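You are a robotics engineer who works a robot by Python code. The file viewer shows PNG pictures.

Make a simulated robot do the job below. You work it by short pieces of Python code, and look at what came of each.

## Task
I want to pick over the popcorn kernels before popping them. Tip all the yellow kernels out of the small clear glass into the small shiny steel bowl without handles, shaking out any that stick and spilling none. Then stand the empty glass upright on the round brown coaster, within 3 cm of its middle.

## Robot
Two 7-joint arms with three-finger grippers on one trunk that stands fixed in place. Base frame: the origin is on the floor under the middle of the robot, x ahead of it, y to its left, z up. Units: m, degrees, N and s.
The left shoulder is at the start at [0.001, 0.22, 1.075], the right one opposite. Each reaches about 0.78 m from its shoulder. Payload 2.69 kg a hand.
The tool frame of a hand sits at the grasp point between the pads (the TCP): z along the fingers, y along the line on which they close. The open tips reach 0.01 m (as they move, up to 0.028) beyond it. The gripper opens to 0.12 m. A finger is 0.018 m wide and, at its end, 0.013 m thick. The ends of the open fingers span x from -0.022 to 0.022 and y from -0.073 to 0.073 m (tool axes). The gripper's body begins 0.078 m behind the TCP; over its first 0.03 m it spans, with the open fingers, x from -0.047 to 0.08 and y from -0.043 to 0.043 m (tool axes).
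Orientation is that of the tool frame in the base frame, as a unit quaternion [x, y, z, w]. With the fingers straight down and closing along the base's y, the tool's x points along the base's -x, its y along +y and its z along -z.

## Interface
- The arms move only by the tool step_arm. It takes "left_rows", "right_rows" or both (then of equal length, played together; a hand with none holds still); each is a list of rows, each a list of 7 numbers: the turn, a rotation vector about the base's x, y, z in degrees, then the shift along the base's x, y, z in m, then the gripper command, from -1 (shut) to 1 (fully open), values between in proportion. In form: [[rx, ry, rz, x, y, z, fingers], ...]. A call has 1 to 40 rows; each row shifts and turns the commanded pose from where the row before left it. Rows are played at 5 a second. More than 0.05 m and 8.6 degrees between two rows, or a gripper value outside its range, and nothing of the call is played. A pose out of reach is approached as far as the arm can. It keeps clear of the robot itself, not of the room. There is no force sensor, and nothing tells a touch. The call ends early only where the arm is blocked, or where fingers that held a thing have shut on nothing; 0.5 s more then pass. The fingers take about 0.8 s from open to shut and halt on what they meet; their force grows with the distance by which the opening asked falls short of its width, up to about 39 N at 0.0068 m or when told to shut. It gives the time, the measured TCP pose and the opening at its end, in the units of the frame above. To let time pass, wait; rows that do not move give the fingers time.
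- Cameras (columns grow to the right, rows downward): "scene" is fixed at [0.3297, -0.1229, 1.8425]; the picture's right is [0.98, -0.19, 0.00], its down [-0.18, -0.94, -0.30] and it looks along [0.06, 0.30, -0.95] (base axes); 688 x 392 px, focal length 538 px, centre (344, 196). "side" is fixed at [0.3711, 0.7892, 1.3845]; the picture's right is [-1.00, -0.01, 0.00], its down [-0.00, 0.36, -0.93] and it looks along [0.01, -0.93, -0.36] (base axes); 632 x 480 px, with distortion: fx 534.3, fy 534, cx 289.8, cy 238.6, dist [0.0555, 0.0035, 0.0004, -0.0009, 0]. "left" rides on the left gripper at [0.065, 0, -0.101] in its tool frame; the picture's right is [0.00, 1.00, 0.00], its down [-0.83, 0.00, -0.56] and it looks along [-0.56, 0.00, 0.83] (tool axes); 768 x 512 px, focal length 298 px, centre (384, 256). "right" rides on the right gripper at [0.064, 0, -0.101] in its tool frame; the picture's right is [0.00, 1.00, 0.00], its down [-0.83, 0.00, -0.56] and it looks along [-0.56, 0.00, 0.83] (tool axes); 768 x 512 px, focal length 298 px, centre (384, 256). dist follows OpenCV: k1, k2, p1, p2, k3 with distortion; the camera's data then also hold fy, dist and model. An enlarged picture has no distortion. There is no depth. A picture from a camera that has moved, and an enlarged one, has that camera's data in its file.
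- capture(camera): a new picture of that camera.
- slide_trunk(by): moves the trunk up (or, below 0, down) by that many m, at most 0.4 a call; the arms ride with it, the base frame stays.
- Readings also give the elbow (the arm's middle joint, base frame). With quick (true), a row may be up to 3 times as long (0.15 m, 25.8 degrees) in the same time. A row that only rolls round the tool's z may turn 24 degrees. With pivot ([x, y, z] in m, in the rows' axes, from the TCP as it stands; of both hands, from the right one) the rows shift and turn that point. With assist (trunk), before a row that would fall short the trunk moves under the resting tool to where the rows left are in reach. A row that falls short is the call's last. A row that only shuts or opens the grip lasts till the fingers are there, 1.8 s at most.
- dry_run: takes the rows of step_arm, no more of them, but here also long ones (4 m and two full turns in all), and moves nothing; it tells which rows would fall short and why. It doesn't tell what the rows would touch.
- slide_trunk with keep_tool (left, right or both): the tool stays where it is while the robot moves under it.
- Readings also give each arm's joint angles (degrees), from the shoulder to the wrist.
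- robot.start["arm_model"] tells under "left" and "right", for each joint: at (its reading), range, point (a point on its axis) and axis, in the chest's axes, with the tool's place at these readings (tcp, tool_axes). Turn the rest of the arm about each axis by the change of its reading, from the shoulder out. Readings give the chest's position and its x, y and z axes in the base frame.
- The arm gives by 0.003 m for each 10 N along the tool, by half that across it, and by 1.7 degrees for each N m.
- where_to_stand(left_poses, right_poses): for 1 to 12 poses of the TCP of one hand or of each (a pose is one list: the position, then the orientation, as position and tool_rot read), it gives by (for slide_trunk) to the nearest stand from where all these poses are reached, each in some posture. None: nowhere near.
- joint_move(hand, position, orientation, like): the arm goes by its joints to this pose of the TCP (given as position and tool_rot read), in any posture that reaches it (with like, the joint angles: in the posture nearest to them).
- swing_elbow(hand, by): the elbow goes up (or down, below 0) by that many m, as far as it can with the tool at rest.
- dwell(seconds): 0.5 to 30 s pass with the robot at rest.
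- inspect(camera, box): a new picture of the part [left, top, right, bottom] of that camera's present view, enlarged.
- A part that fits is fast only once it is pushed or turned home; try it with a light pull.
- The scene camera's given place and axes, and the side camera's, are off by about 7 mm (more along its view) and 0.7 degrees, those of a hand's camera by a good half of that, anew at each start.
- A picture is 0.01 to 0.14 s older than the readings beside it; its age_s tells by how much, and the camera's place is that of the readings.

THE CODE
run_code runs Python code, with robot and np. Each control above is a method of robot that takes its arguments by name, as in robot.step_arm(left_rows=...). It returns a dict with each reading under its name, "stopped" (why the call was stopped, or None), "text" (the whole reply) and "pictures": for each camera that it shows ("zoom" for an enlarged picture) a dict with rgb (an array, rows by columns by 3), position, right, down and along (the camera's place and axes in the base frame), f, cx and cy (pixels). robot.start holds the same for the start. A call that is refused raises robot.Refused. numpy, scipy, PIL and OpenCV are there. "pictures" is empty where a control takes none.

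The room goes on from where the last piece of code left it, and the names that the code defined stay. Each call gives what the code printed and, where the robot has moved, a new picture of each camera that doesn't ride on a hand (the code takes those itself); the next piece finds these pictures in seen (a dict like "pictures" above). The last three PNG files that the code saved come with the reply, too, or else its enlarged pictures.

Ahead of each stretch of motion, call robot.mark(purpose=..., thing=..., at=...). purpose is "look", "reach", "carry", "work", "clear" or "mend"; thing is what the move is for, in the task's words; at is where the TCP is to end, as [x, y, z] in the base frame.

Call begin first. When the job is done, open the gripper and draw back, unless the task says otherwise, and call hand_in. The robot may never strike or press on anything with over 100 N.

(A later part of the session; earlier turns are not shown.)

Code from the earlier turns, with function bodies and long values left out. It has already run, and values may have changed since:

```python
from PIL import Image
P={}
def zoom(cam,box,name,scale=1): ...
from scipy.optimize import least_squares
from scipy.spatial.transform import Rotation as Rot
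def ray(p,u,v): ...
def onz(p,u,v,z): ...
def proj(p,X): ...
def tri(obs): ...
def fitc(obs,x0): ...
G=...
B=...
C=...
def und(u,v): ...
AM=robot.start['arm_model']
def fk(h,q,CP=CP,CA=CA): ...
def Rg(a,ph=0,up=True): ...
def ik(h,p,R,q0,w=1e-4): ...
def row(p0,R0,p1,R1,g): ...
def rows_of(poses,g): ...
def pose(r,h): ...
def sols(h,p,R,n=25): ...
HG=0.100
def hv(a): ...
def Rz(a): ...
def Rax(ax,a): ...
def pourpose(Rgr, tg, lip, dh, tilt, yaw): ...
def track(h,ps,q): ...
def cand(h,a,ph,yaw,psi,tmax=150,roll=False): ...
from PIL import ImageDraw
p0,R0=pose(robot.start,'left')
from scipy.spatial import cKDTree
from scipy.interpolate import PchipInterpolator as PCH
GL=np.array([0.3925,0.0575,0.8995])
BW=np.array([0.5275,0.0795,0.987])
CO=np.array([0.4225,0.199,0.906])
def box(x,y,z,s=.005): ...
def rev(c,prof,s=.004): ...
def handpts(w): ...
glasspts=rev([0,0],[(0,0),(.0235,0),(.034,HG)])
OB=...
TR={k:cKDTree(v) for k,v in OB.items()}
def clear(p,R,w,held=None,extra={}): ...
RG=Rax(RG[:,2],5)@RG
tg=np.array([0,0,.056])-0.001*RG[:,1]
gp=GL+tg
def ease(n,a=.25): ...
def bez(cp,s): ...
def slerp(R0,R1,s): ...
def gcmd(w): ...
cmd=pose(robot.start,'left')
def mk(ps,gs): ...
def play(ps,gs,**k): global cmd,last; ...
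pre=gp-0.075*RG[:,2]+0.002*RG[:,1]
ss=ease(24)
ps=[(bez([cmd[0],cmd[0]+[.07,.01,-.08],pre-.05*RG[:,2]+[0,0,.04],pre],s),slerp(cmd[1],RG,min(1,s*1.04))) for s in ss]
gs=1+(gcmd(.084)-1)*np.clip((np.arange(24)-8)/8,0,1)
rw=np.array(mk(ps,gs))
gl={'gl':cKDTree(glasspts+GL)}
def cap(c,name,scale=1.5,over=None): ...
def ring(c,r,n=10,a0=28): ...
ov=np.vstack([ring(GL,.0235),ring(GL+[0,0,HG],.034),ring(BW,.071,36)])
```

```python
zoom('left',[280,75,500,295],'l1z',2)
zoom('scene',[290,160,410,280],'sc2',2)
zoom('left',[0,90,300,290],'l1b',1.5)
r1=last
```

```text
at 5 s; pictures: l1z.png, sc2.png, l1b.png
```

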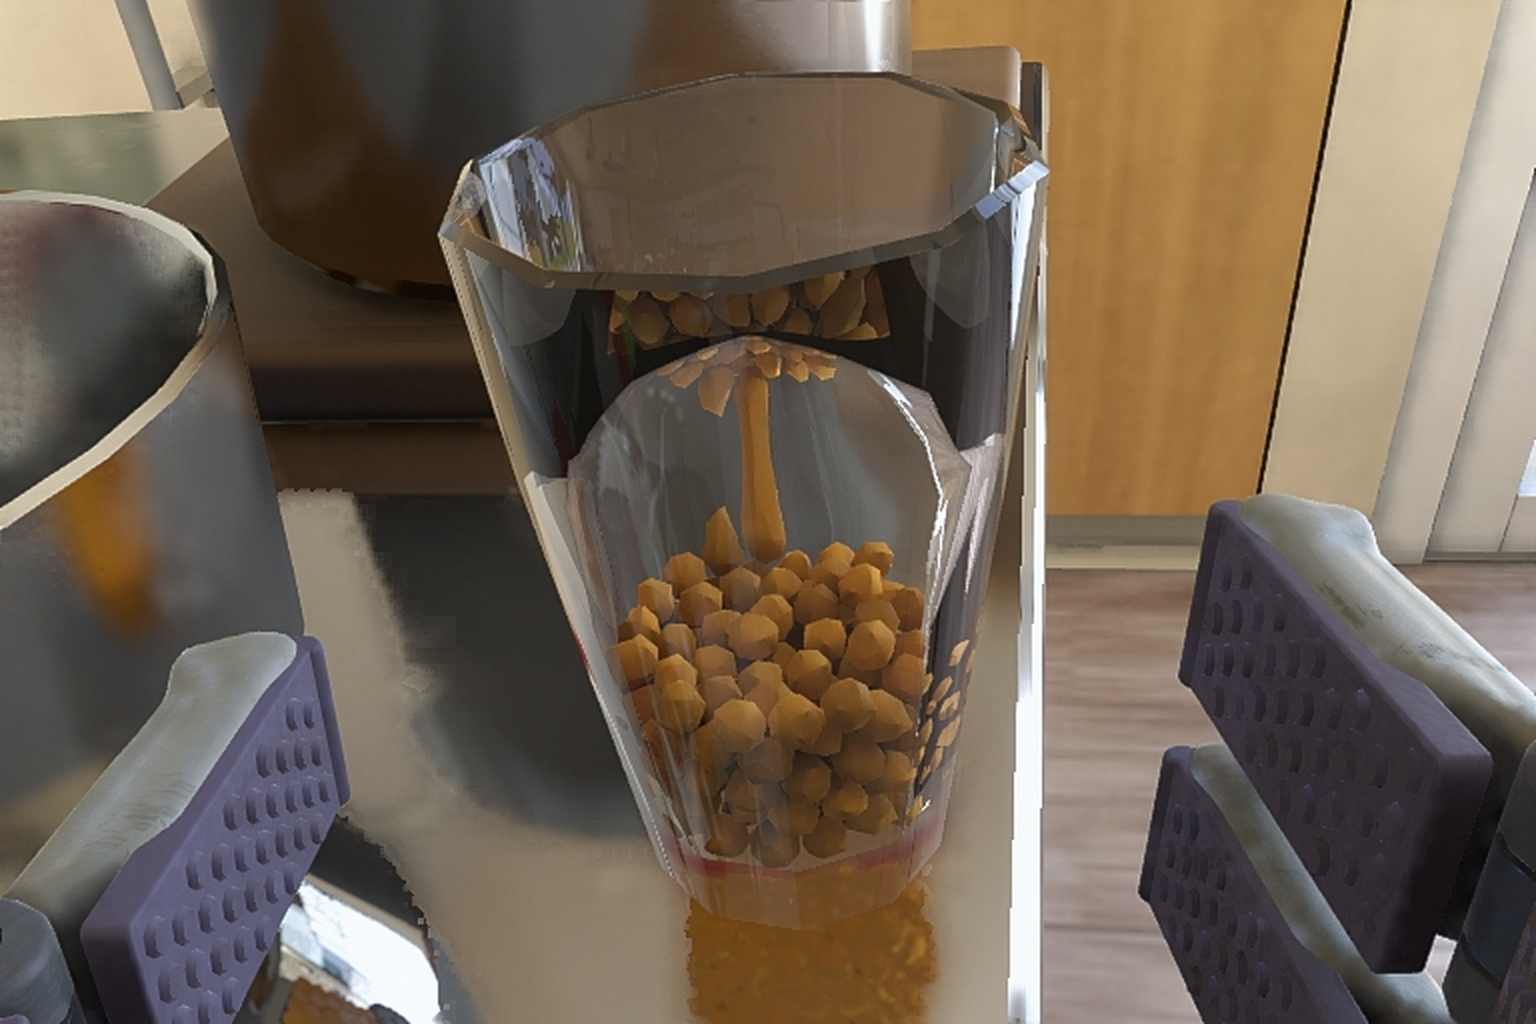

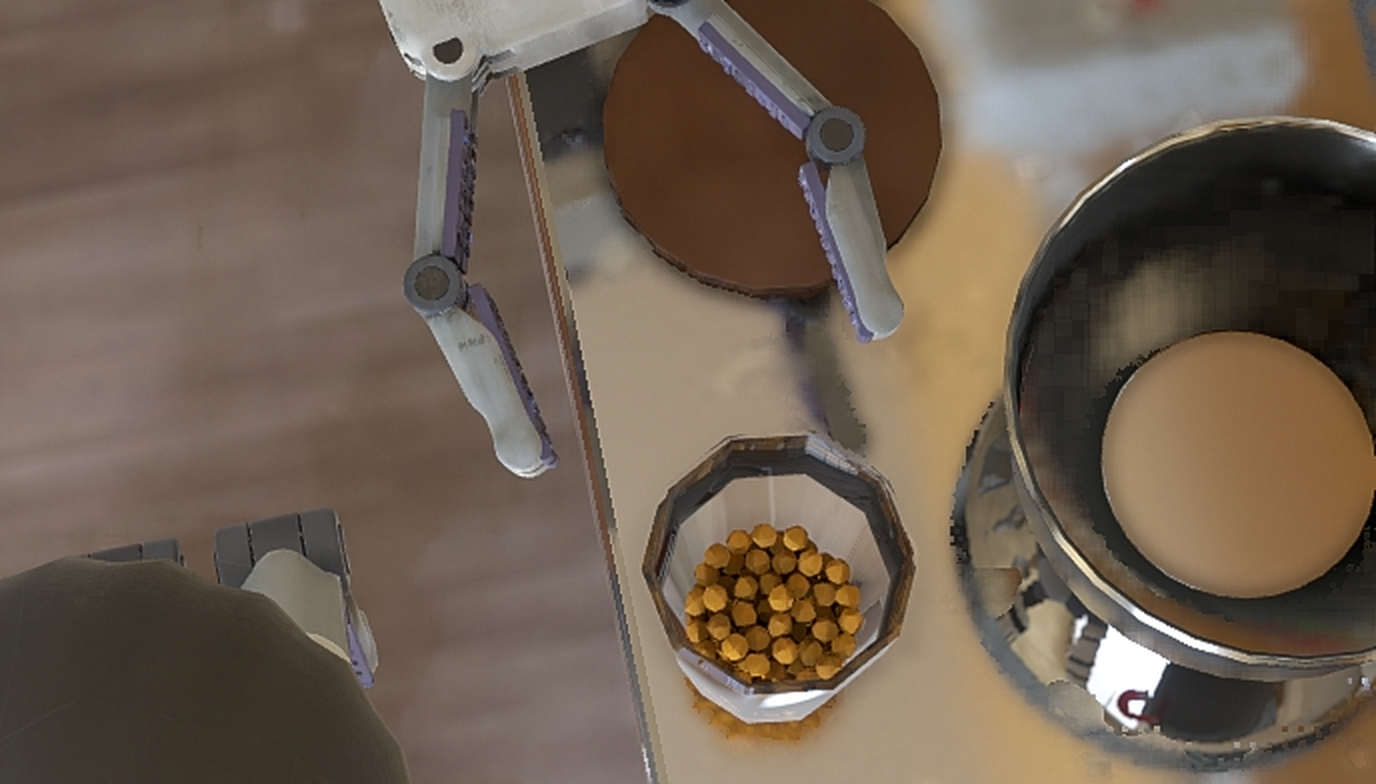

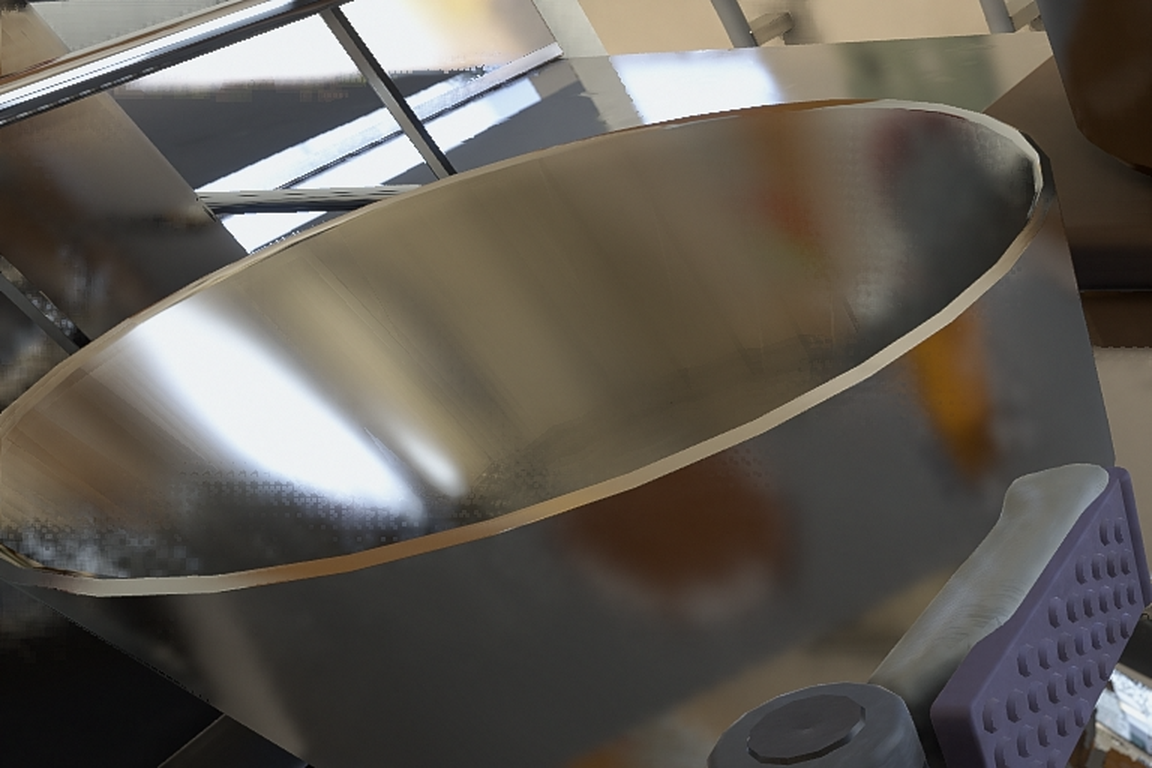

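```python
G2=G+[('l1z',2,[(440,235),(470,160),(570,110),(733,72),(905,73),(1015,108),(1048,172),(950,243),(755,288),(545,288)])]
GB=[('l1z',2,[(668,872),(712,915),(803,930),(890,903),(940,852)]),('sdg',2,[(465,858),(545,898),(650,905),(742,872),(780,826)]),('scg',2,[(615,644),(717,639)])]
B2=B+[('l1b',1.5,[(0,420),(140,315),(300,235),(500,162),(700,115),(880,99),(980,113),(1042,170),(1020,255),(940,330),(830,398),(640,485),(440,550),(230,590),(90,596)])]
camof=lambda n:0 if n.startswith('sc') else 1 if n.startswith('sd') or n=='hand' else 2 if n.startswith('l') else 3
def corr(p,e):
    M=np.column_stack([p['right'],p['down'],p['along']]);M2=M@Rot.from_rotvec(e[3:]).as_matrix()
    q=dict(p);q.update(position=p['position']+M@e[:3],right=M2[:,0],down=M2[:,1],along=M2[:,2]);return q
def dists(p,s,pts,X):
    D=np.array([ray(p,u/s,v/s) for u,v in pts]);V=X-p['position']
    E=V[None]-(V@D.T).T[:,:,None]*D[:,None];i=np.linalg.norm(E,axis=2).argmin(1)
    return E[np.arange(len(D)),i].ravel()
def circ(p,s,pts,c):
    o=[]
    for u,v in pts:
        X=onz(p,u/s,v/s,c[2]);d=ray(p,u/s,v/s);n=np.r_[X[:2]-c[:2],0];r=np.linalg.norm(n);n/=r
        o.append((r-c[3])*abs(d[2])/np.hypot(d[2],d@n))
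    return np.array(o)
p1,R1=pose(r1,'left')
def res(x):
    E=x[:24].reshape(4,6);gx,gy,gt,gb,rt,rb,a0=x[24:31];bw=x[31:35];co=x[35:39];zt,hw=x[39:41]
    cam=lambda n:corr(P[n],E[camof(n)]);r=[]
    for n,s,pts in G2: r.append(dists(cam(n),s,pts,ring([gx,gy,gt],rt,10,a0))/.0007)
    for n,s,pts in GB: r.append(dists(cam(n),s,pts,ring([gx,gy,gb],rb,10,a0))/.0007)
    for n,s,pts in B2: r.append(circ(cam(n),s,pts,bw)/.0008)
    for n,s,pts in C: r.append(circ(cam(n),s,pts,co)/.0008)
    F=np.array([[.009,-hw,zt],[-.009,-hw,zt],[.022,hw,zt],[.004,hw,zt],[-.004,hw,zt],[-.022,hw,zt]])@R1.T+p1
    r.append(dists(cam('l1z'),2,[(320,642),(350,800),(1212,505),(1180,680),(1165,750),(1141,895)],F)/.0007)
    r.append(dists(cam('sc2'),2,[(860,340),(556,462)],F[[0,2]])/.001)
    r.append(dists(cam('hand'),2,[(423,897),(640,897)],np.array([[-.022,.068,.01],[.022,.068,.01]])@R0.T+p0)/.002)
    sg=np.array([[.005,.005,.009]+[.009]*3]*2+[[.003,.003,.005]+[.005]*3]*2)
    r.append((E/sg).ravel());r.append([(zt-.022)/.005,(hw-.0422)/.001])
    return np.concatenate(r)
x0=np.r_[np.zeros(24),.391,.056,.999,.902,.034,.0235,28,BW,.071,CO,.0475,.022,.042]
o=least_squares(res,x0,x_scale=np.r_[np.ones(30)*.005,2,np.ones(10)*.005],loss='soft_l1')
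sd=np.sqrt(np.diag(np.linalg.inv(o.jac.T@o.jac)))
np.set_printoptions(suppress=True,linewidth=150)
print(o.x[:24].reshape(4,6).round(4));print(o.x[24:].round(4));print(sd[24:].round(4),np.sqrt(np.mean(o.fun**2)))
EC=o.x[:24].reshape(4,6)
```

```text
[[-0.0051 -0.0039 -0.0004 -0.001  -0.0031  0.0096]
 [ 0.0017  0.0026  0.005  -0.005   0.0072  0.0021]
 [-0.001  -0.004  -0.0024 -0.0055  0.0005  0.0023]
 [ 0.001  -0.0009 -0.0017  0.0092 -0.0038  0.0011]]
[ 0.3886  0.0564  1.      0.8995  0.0338  0.0228 27.835   0.5254  0.0784  0.9847  0.0713  0.4201  0.199   0.9045  0.0477  0.0205  0.0418]
[0.0005 0.0008 0.0006 0.0008 0.0002 0.0004 0.2918 0.0009 0.0009 0.0007 0.0003 0.0008 0.001  0.0011 0.0003 0.0011 0.0004] 0.7438853349607555
at 5 s; pictures: none, as the robot has not moved
```

```python
GL=np.array([0.3886,0.0564,0.8995]);BW=np.array([0.5254,0.0784,0.9847]);CO=np.array([0.4201,0.199,0.9045]);HG=.1005
OB['bowl']=rev(BW,[(0,.903),(.037,.903),(.066,.94),(.072,.9855)]);OB['coaster']=rev(CO,[(0,.905),(.048,.905)])
TR={k:cKDTree(v) for k,v in OB.items()}
gp=GL+tg
print(clear(gp,RG,.0835,extra={'gl':cKDTree(glasspts+GL)}))
robot.mark(purpose='reach',thing='small clear glass',at=gp.round(4).tolist())
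c0=cmd[0]
ps=[(bez([c0,gp-.035*RG[:,2]+.003*RG[:,1],gp],s),RG) for s in ease(8,.35)]
gs=[gcmd(.084)]*8
for w in (.074,.065,.058,.052,.046,.046): ps.append((gp,RG));gs.append(gcmd(w))
play(ps,gs)
r2=last
cap('left','l2',1.8)
zoom('scene',[310,195,430,295],'sc3',2)
```

```text
[(0.007, 'f1', 'bowl'), (0.008, 'f1', 'gl'), (0.008, 'f2', 'gl'), (0.02, 'body', 'coaster')]
clock: 9.2
left_position: [0.3894, 0.0575, 0.9555]
left_tool_rot: [0.566, -0.516, 0.51, 0.392]
left_grip_width: 0.0597
left_joint angles: [111.8, 56.1, 54.7, 111.3, 23.9, -29.7, 52.6]
left_elbow: [0.1833, 0.4481, 1.1073]
right_position: [0.2742, -0.0585, 1.2355]
right_tool_rot: [0.0, 1.0, -0.001, 0.001]
right_grip_width: 0.1197
right_joint angles: [161.4, 12.0, 72.3, 68.0, -30.5, -111.9, 58.0]
right_elbow: [0.1379, -0.2538, 1.3335]
left joints allow a turn about the tool's z of: [290.0, -150.0]
trunk travel left (down, up): [-0.438, 0.0]
chest position: [-0.0186, 0.0021, 1.0779]
chest axes: [[0.9923, 0.0, -0.1237], [0.0, 1.0, 0.0], [0.1237, 0.0, 0.9923]]
err [-0.0002  0.0009 -0.0001] [-0.08  0.18  0.13]
at 9 s; pictures: scene, side, l2.png, sc3.png
```

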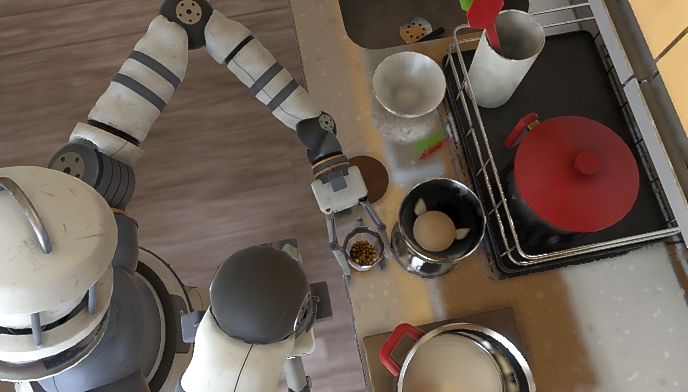

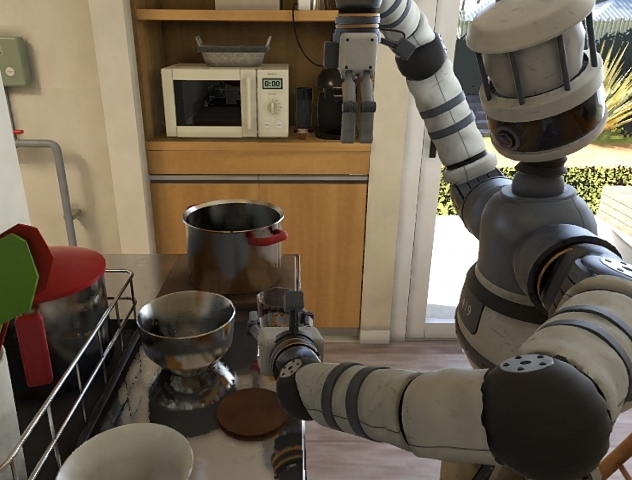

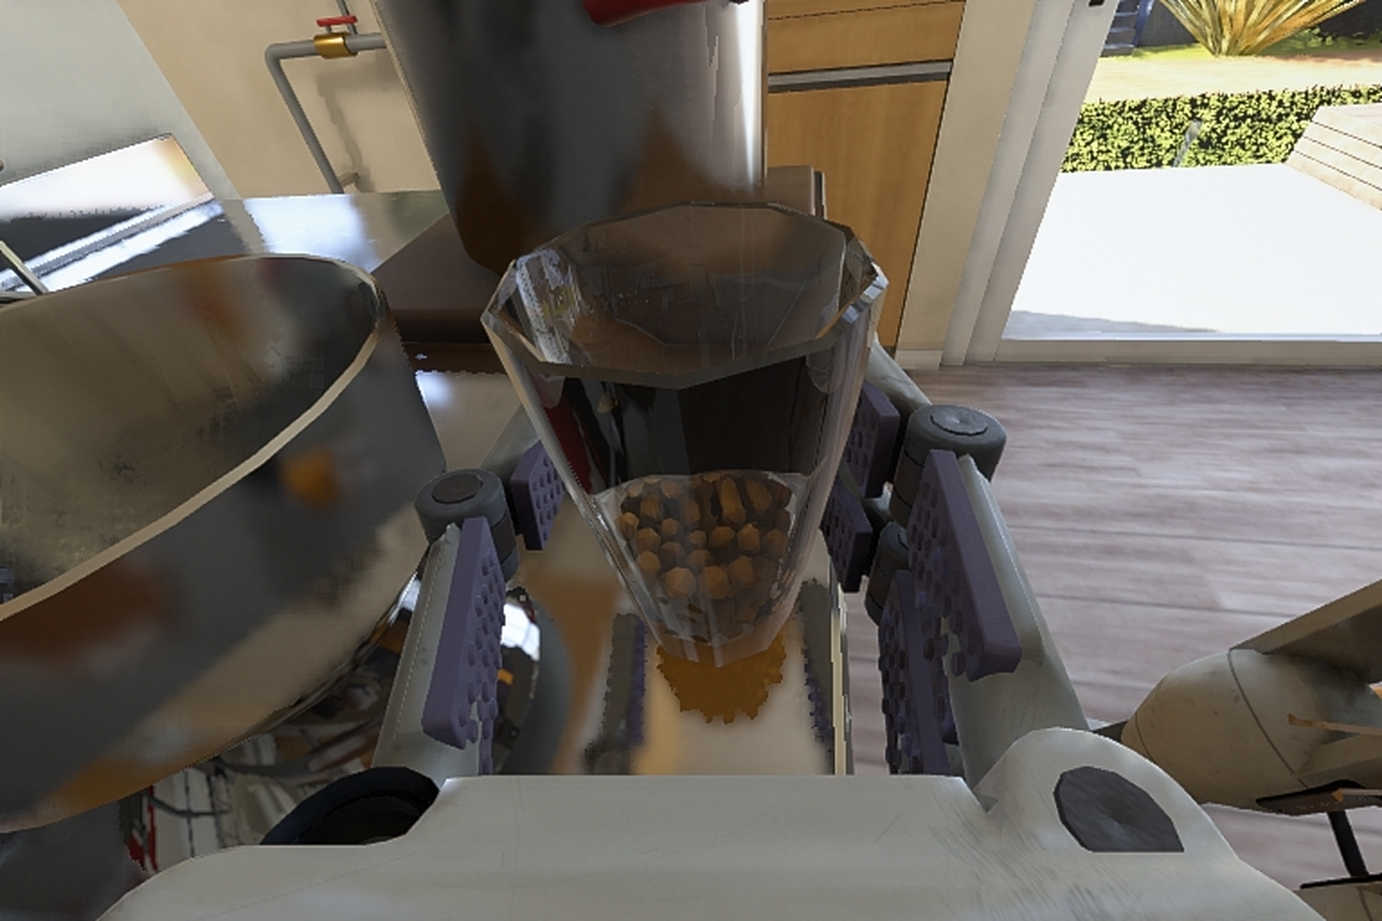

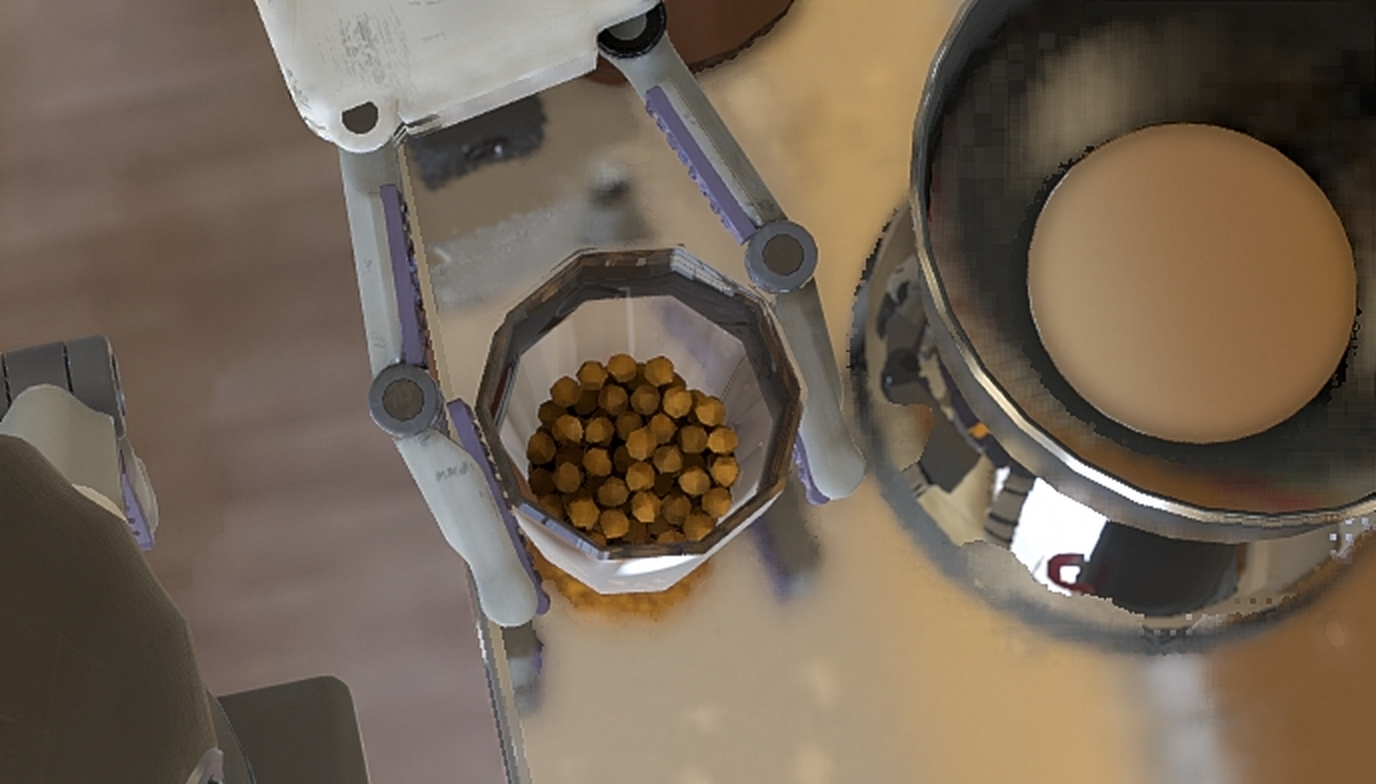

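```python
pg,Rgm=pose(r2,'left');tgm=pg-GL
GRIP=gcmd(.046)
YAW=20;DH=-80+YAW+97
LZ=PCH([45,60,70,80,90,105,120,145],[1.058,1.044,1.035,1.027,1.020,1.012,1.005,1.001])
LO=PCH([45,70,100,120,145],[-.034,-.026,-.024,-.021,-.022])
def pp(t): return pourpose(Rgm,tgm,np.r_[BW[:2]+LO(t)*hv(DH)[:2],LZ(t)],DH,t,YAW)
e=pp(45)
ss=ease(18,.3)
sm=lambda x:(lambda u:u*u*(3-2*u))(np.clip(x,0,1))
carry=[(bez([cmd[0],cmd[0]+[0,0,.06],e[0]+[-.045,.008,0.004],e[0]],s),slerp(cmd[1],e[1],np.clip((s-.12)/.88,0,1)**1.4)) for s in ss]
tl=np.r_[48,52,56,60,63,np.arange(66,108.1,2)]
pour=[pp(t) for t in tl]
pour2=[pp(t) for t in (111,115,120,125,130,135,139,142)]
allp=carry+pour+pour2
rw=np.array(mk(allp,GRIP));print(np.linalg.norm(rw[:,:3],axis=1).max(),len(pour)+len(pour2))
print(robot.dry_run(left_rows=mk(allp[1::2],GRIP))['text'])
for (q,er),(p,R) in zip(track('left',[cmd]+allp[1::2],np.array(r2['left_joint angles'])),allp[1::2]): print(p.round(3),q.round(0),clear(p,R,.06,(Rgm,tgm))[:3])
```

```text
5.520682314621526 35
every row is in reach
[0.39  0.057 0.961] [112.  56.  55. 112.  24. -29.  53.] [(0.005, 'glass', 'counter'), (0.018, 'f1', 'bowl'), (0.025, 'body', 'coaster')]
[0.39  0.056 0.976] [115.  56.  54. 112.  24. -29.  55.] [(0.016, 'f1', 'bowl'), (0.02, 'glass', 'counter'), (0.035, 'glass', 'bowl')]
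[0.394 0.053 0.998] [118.  56.  54. 113.  26. -28.  60.] [(0.012, 'f1', 'bowl'), (0.035, 'glass', 'bowl'), (0.041, 'glass', 'counter')]
[0.401 0.048 1.018] [120.  55.  55. 114.  30. -26.  65.] [(0.018, 'f1', 'bowl'), (0.035, 'glass', 'bowl'), (0.047, 'body', 'bowl')]
[0.411 0.041 1.033] [120.  55.  57. 114.  36. -23.  69.] [(0.025, 'f1', 'bowl'), (0.035, 'glass', 'bowl'), (0.045, 'body', 'bowl')]
[0.425 0.035 1.043] [117.  54.  61. 114.  43. -20.  72.] [(0.029, 'f1', 'bowl'), (0.035, 'glass', 'bowl'), (0.041, 'body', 'bowl')]
[0.44  0.03  1.048] [114.  53.  66. 113.  51. -15.  74.] [(0.029, 'f1', 'bowl'), (0.034, 'glass', 'bowl'), (0.035, 'body', 'bowl')]
[0.451 0.027 1.049] [110.  52.  70. 112.  56. -12.  75.] [(0.025, 'f1', 'bowl'), (0.03, 'body', 'bowl'), (0.031, 'glass', 'bowl')]
[0.455 0.026 1.048] [109.  52.  71. 112.  57. -11.  75.] [(0.024, 'f1', 'bowl'), (0.028, 'body', 'bowl'), (0.03, 'glass', 'bowl')]
[0.457 0.028 1.048] [108.  52.  71. 111.  60. -13.  79.] [(0.019, 'f1', 'bowl'), (0.028, 'body', 'bowl'), (0.032, 'glass', 'bowl')]
[0.459 0.03  1.049] [108.  52.  70. 110.  62. -16.  84.] [(0.015, 'f1', 'bowl'), (0.026, 'body', 'bowl'), (0.034, 'glass', 'bowl')]
[0.461 0.031 1.049] [107.  52.  70. 110.  64. -17.  87.] [(0.012, 'f1', 'bowl'), (0.025, 'body', 'bowl'), (0.034, 'glass', 'bowl')]
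[0.462 0.032 1.049] [107.  52.  70. 110.  66. -18.  89.] [(0.011, 'f1', 'bowl'), (0.024, 'body', 'bowl'), (0.035, 'glass', 'bowl')]
[0.463 0.033 1.049] [106.  52.  70. 110.  67. -19.  92.] [(0.01, 'f1', 'bowl'), (0.023, 'body', 'bowl'), (0.035, 'glass', 'bowl')]
[0.465 0.034 1.05 ] [106.  52.  70. 109.  69. -20.  94.] [(0.01, 'f1', 'bowl'), (0.021, 'body', 'bowl'), (0.036, 'glass', 'bowl')]
[0.466 0.035 1.05 ] [105.  52.  70. 109.  70. -21.  96.] [(0.01, 'f1', 'bowl'), (0.02, 'body', 'bowl'), (0.036, 'glass', 'bowl')]
[0.468 0.036 1.05 ] [105.  52.  70. 109.  71. -22.  98.] [(0.01, 'f1', 'bowl'), (0.018, 'body', 'bowl'), (0.037, 'glass', 'bowl')]
[0.47  0.037 1.051] [105.  51.  70. 109.  73. -22. 101.] [(0.009, 'f1', 'bowl'), (0.016, 'body', 'bowl'), (0.037, 'glass', 'bowl')]
[0.472 0.039 1.052] [104.  51.  70. 109.  74. -23. 103.] [(0.008, 'f1', 'bowl'), (0.014, 'body', 'bowl'), (0.038, 'glass', 'bowl')]
[0.474 0.041 1.052] [104.  51.  70. 108.  75. -24. 106.] [(0.008, 'f1', 'bowl'), (0.012, 'body', 'bowl'), (0.036, 'cam', 'bowl')]
[0.476 0.042 1.053] [104.  51.  70. 108.  77. -24. 109.] [(0.007, 'f1', 'bowl'), (0.011, 'body', 'bowl'), (0.031, 'cam', 'bowl')]
[0.479 0.045 1.053] [103.  51.  70. 108.  78. -25. 111.] [(0.007, 'f1', 'bowl'), (0.009, 'body', 'bowl'), (0.027, 'cam', 'bowl')]
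[0.483 0.047 1.054] [103.  51.  70. 107.  79. -26. 115.] [(0.007, 'body', 'bowl'), (0.007, 'f1', 'bowl'), (0.021, 'cam', 'bowl')]
[0.49  0.053 1.054] [102.  51.  71. 107.  82. -27. 121.] [(0.004, 'body', 'bowl'), (0.007, 'f1', 'bowl'), (0.015, 'cam', 'bowl')]
[0.497 0.058 1.055] [102.  51.  71. 106.  85. -27. 127.] [(0.005, 'body', 'bowl'), (0.01, 'f1', 'bowl'), (0.013, 'cam', 'bowl')]
[0.503 0.063 1.055] [101.  51.  72. 106.  89. -27. 133.] [(0.005, 'body', 'bowl'), (0.013, 'cam', 'bowl'), (0.013, 'f1', 'bowl')]
at 9 s; pictures: scene, side
```

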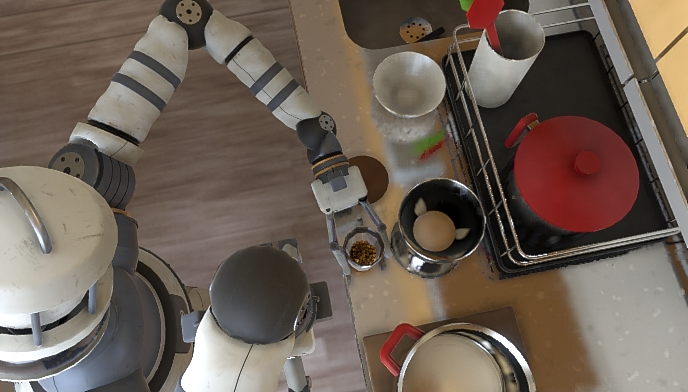

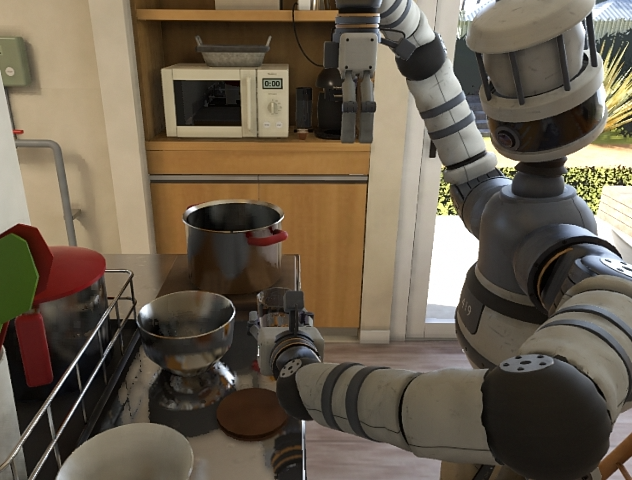

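```python
YAW=17;DH=-80+YAW+98
LZ=PCH([45,60,70,80,90,105,120,145],[1.060,1.047,1.038,1.030,1.024,1.016,1.011,1.007])
e=pp(45)
carry=[(bez([cmd[0],cmd[0]+[-.003,0,.06],e[0]+[-.045,.008,0.002],e[0]],s),slerp(cmd[1],e[1],np.clip((s-.12)/.88,0,1)**1.4)) for s in ease(17,.3)]
print(min(clear(p,R,.06,(Rgm,tgm))[0] for p,R in carry[3:]),min(clear(*pp(t),.06,(Rgm,tgm))[0] for t in range(45,146,5)))
d=robot.dry_run(left_rows=mk(carry+[pp(t) for t in range(50,146,5)],GRIP));print(d['text'])
assert 'every row' in d['text']
robot.mark(purpose='carry',thing='small clear glass',at=e[0].round(4).tolist())
play(carry,GRIP)
cap('left','l3',1.8)
zoom('scene',[330,165,510,305],'sc4',2)
```

```text
(0.014, 'f1', 'bowl') (0.009, 'body', 'bowl')
every row is in reach
clock: 13.1
left_position: [0.4535, 0.0285, 1.0508]
left_tool_rot: [0.694, -0.172, 0.416, 0.562]
left_grip_width: 0.0597
left_joint angles: [113.1, 51.2, 65.1, 109.6, 53.2, -17.9, 80.4]
left_elbow: [0.1995, 0.4309, 1.1207]
right_position: [0.2744, -0.0586, 1.2355]
right_tool_rot: [0.001, 1.0, -0.001, 0.001]
right_grip_width: 0.1197
right_joint angles: [161.2, 12.0, 72.2, 68.1, -30.6, -111.8, 57.9]
right_elbow: [0.135, -0.2562, 1.3349]
left joints allow a turn about the tool's z of: [360.0, -110.0]
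trunk travel left (down, up): [-0.438, 0.0]
chest position: [-0.019, 0.0021, 1.0784]
chest axes: [[0.9927, 0.0, -0.1204], [0.0, 1.0, 0.0], [0.1204, 0.0, 0.9927]]
err [ 0.0001 -0.0005  0.0004] [-0.18 -0.18  0.18]
at 13 s; pictures: scene, side, l3.png, sc4.png
```

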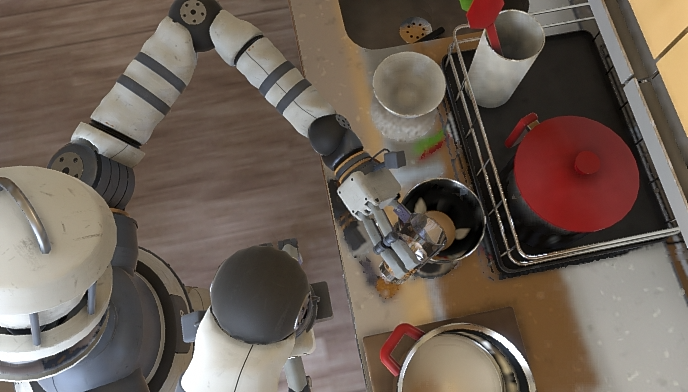

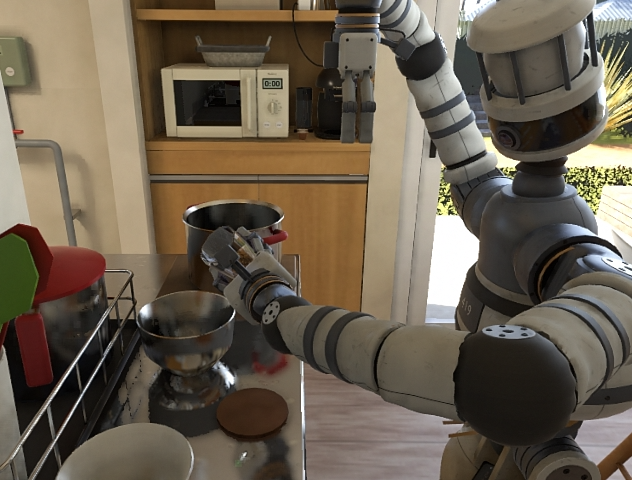

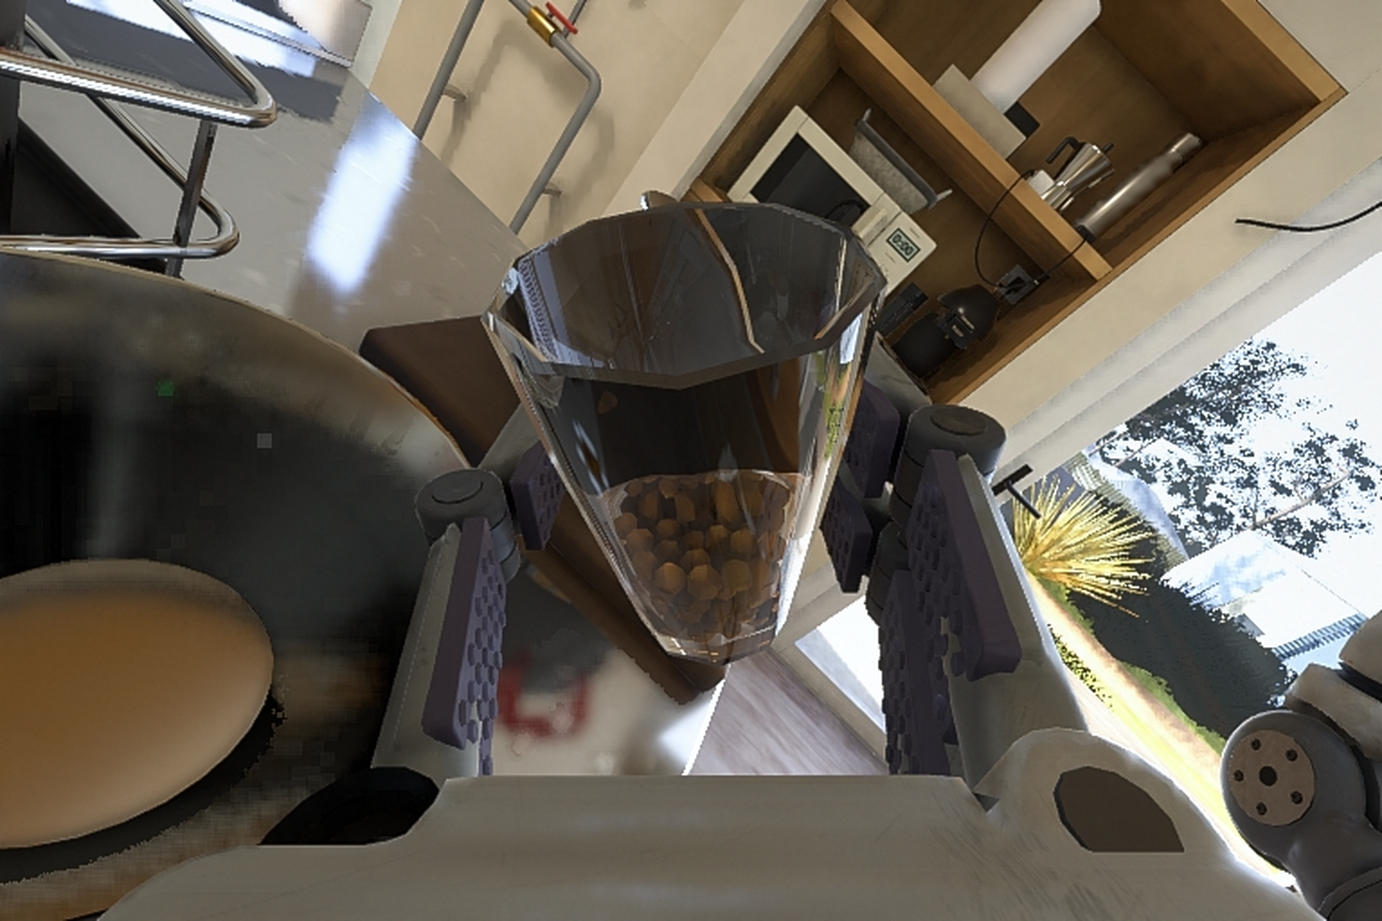

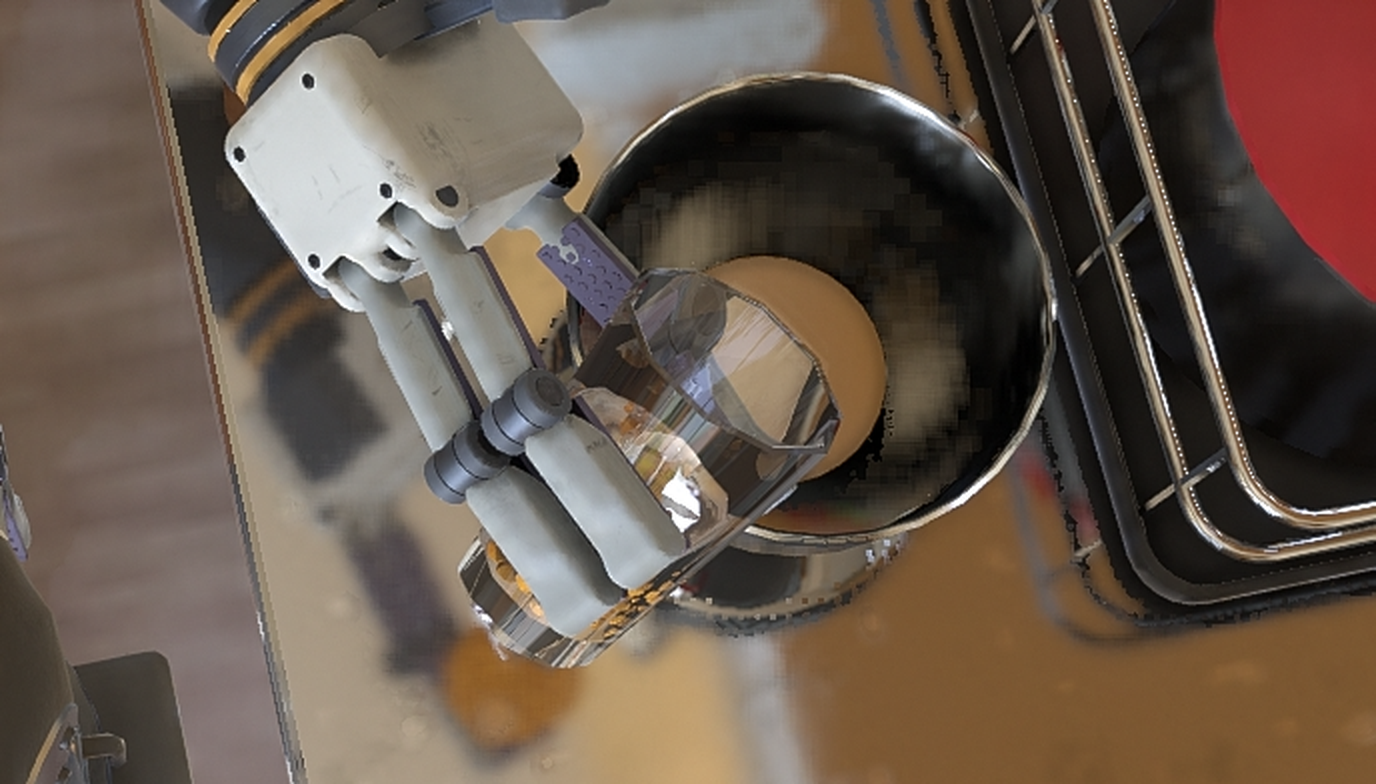

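```python
tl=np.r_[47,50,54,58,61,64,np.arange(66,110.1,1.6),112,114,116,118]
print(len(tl))
robot.mark(purpose='work',thing='tip the kernels from the glass into the steel bowl',at=pp(118)[0].round(4).tolist())
play([pp(t) for t in tl],GRIP)
cap('left','l4',1.8)
zoom('scene',[330,165,510,305],'sc5',2)
zoom('side',[110,215,330,400],'sd5',2)
```

```text
38
clock: 21.1
left_position: [0.4879, 0.052, 1.0604]
left_tool_rot: [0.57, 0.276, 0.053, 0.772]
left_grip_width: 0.0597
left_joint angles: [106.6, 50.9, 66.0, 105.6, 77.6, -29.9, 125.3]
left_elbow: [0.2026, 0.4311, 1.0981]
right_position: [0.2744, -0.0585, 1.2355]
right_tool_rot: [0.0, 1.0, -0.001, 0.001]
right_grip_width: 0.1197
right_joint angles: [161.5, 12.0, 72.3, 68.0, -30.5, -111.9, 58.0]
right_elbow: [0.1376, -0.253, 1.3331]
left joints allow a turn about the tool's z of: [360.0, -50.0]
trunk travel left (down, up): [-0.438, 0.0]
chest position: [-0.0182, 0.0021, 1.0777]
chest axes: [[0.9921, 0.0, -0.1253], [0.0, 1.0, 0.0], [0.1253, 0.0, 0.9921]]
err [ 0.0005 -0.0008  0.0007] [ 0.18  0.03 -0.01]
at 22 s; pictures: scene, side, l4.png, sc5.png, sd5.png
```

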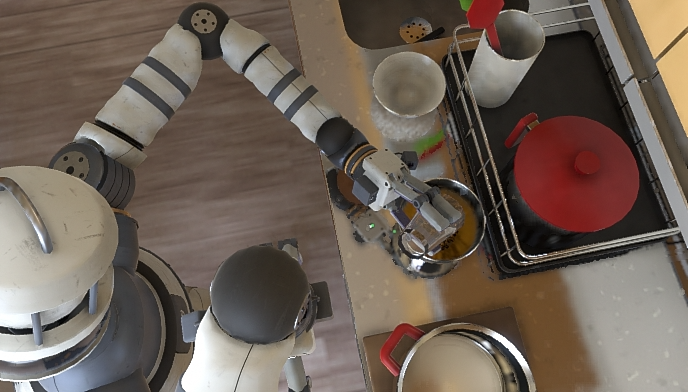

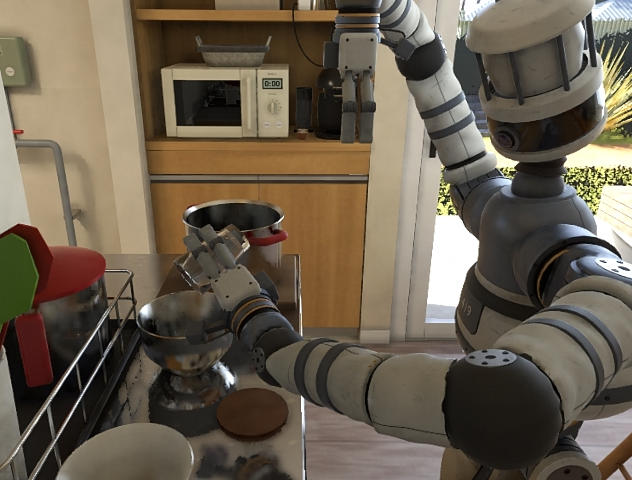

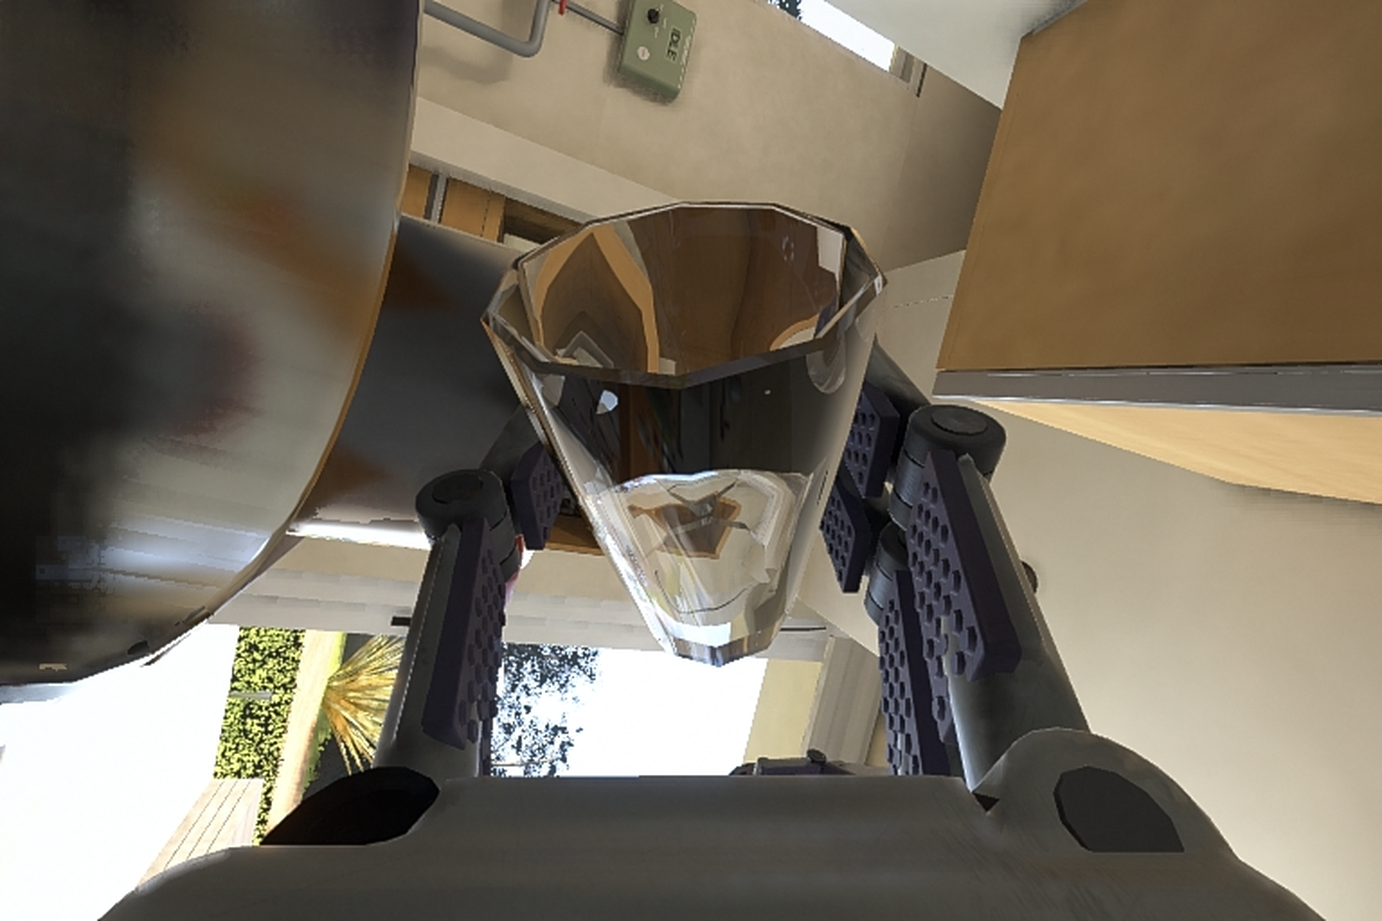

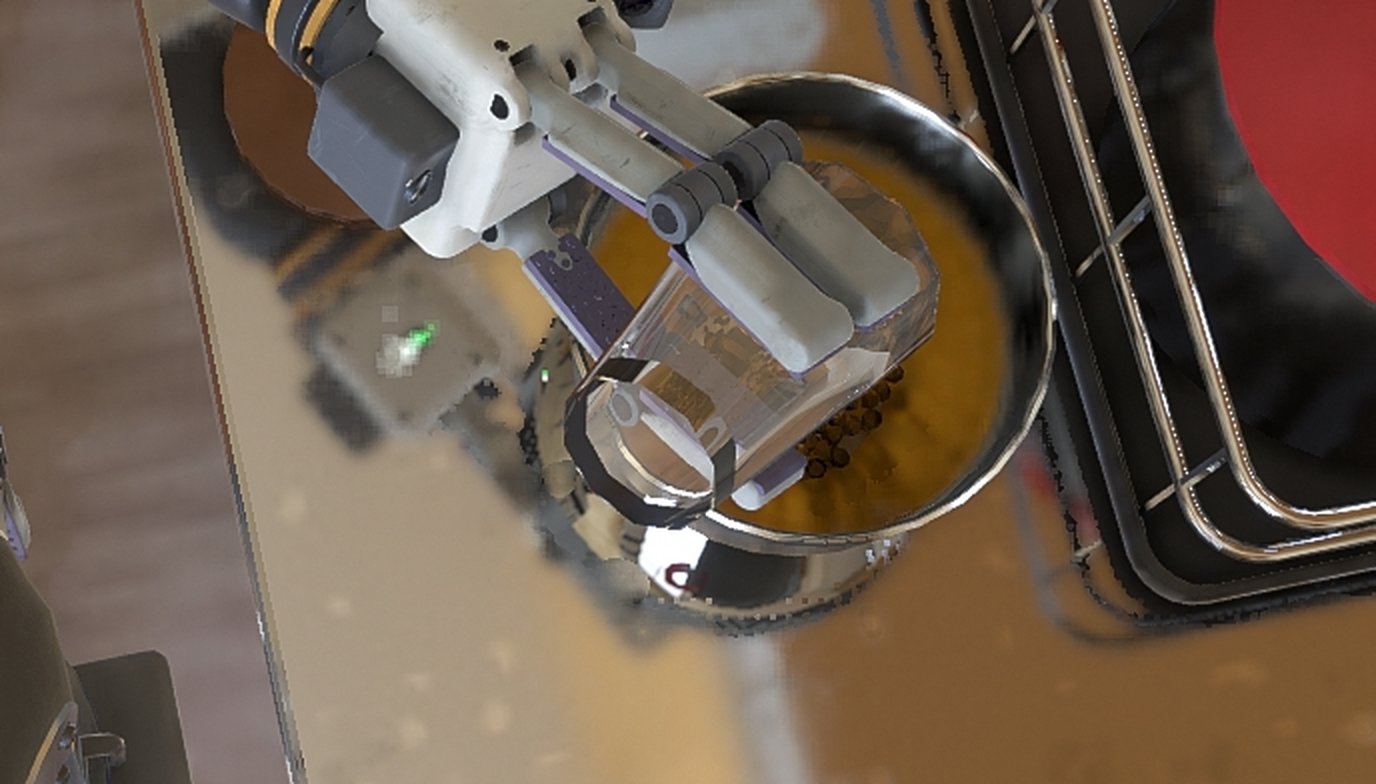

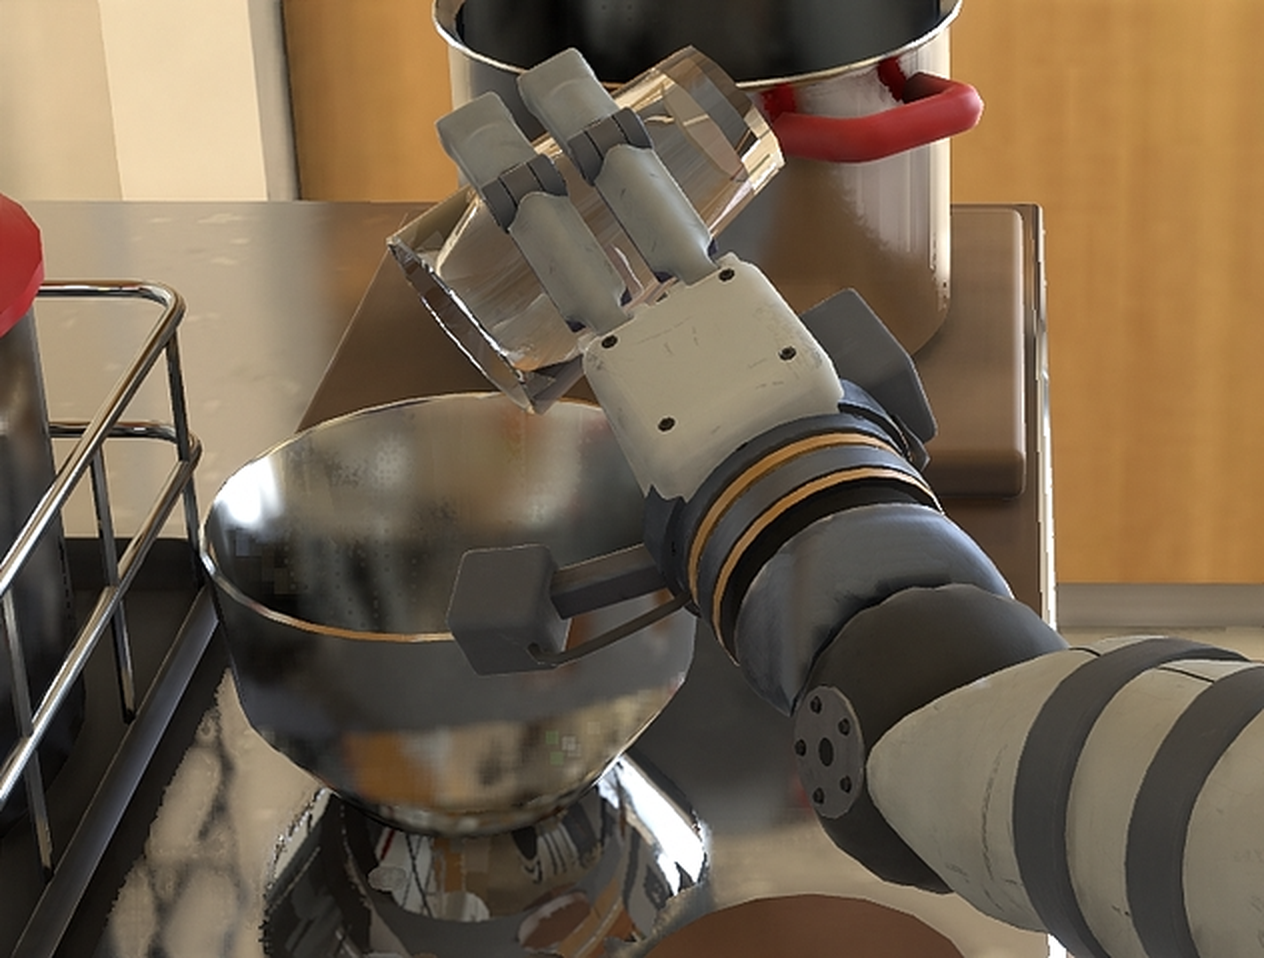

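```python
zoom('left',[250,100,520,385],'l4z',1.8)
zoom('side',[168,215,260,300],'sd5z',1.8)
pr=robot.capture(camera='right')['pictures']['right'];u,v=proj(pr,cmd[0]);print(u,v)
zoom('right',[int(u-75),int(v-65),int(u+65),int(v+65)],'r5z',1.8)
```

```text
470.5077339105257 314.80407052883436
at 22 s; pictures: l4z.png, sd5z.png, r5z.png
```

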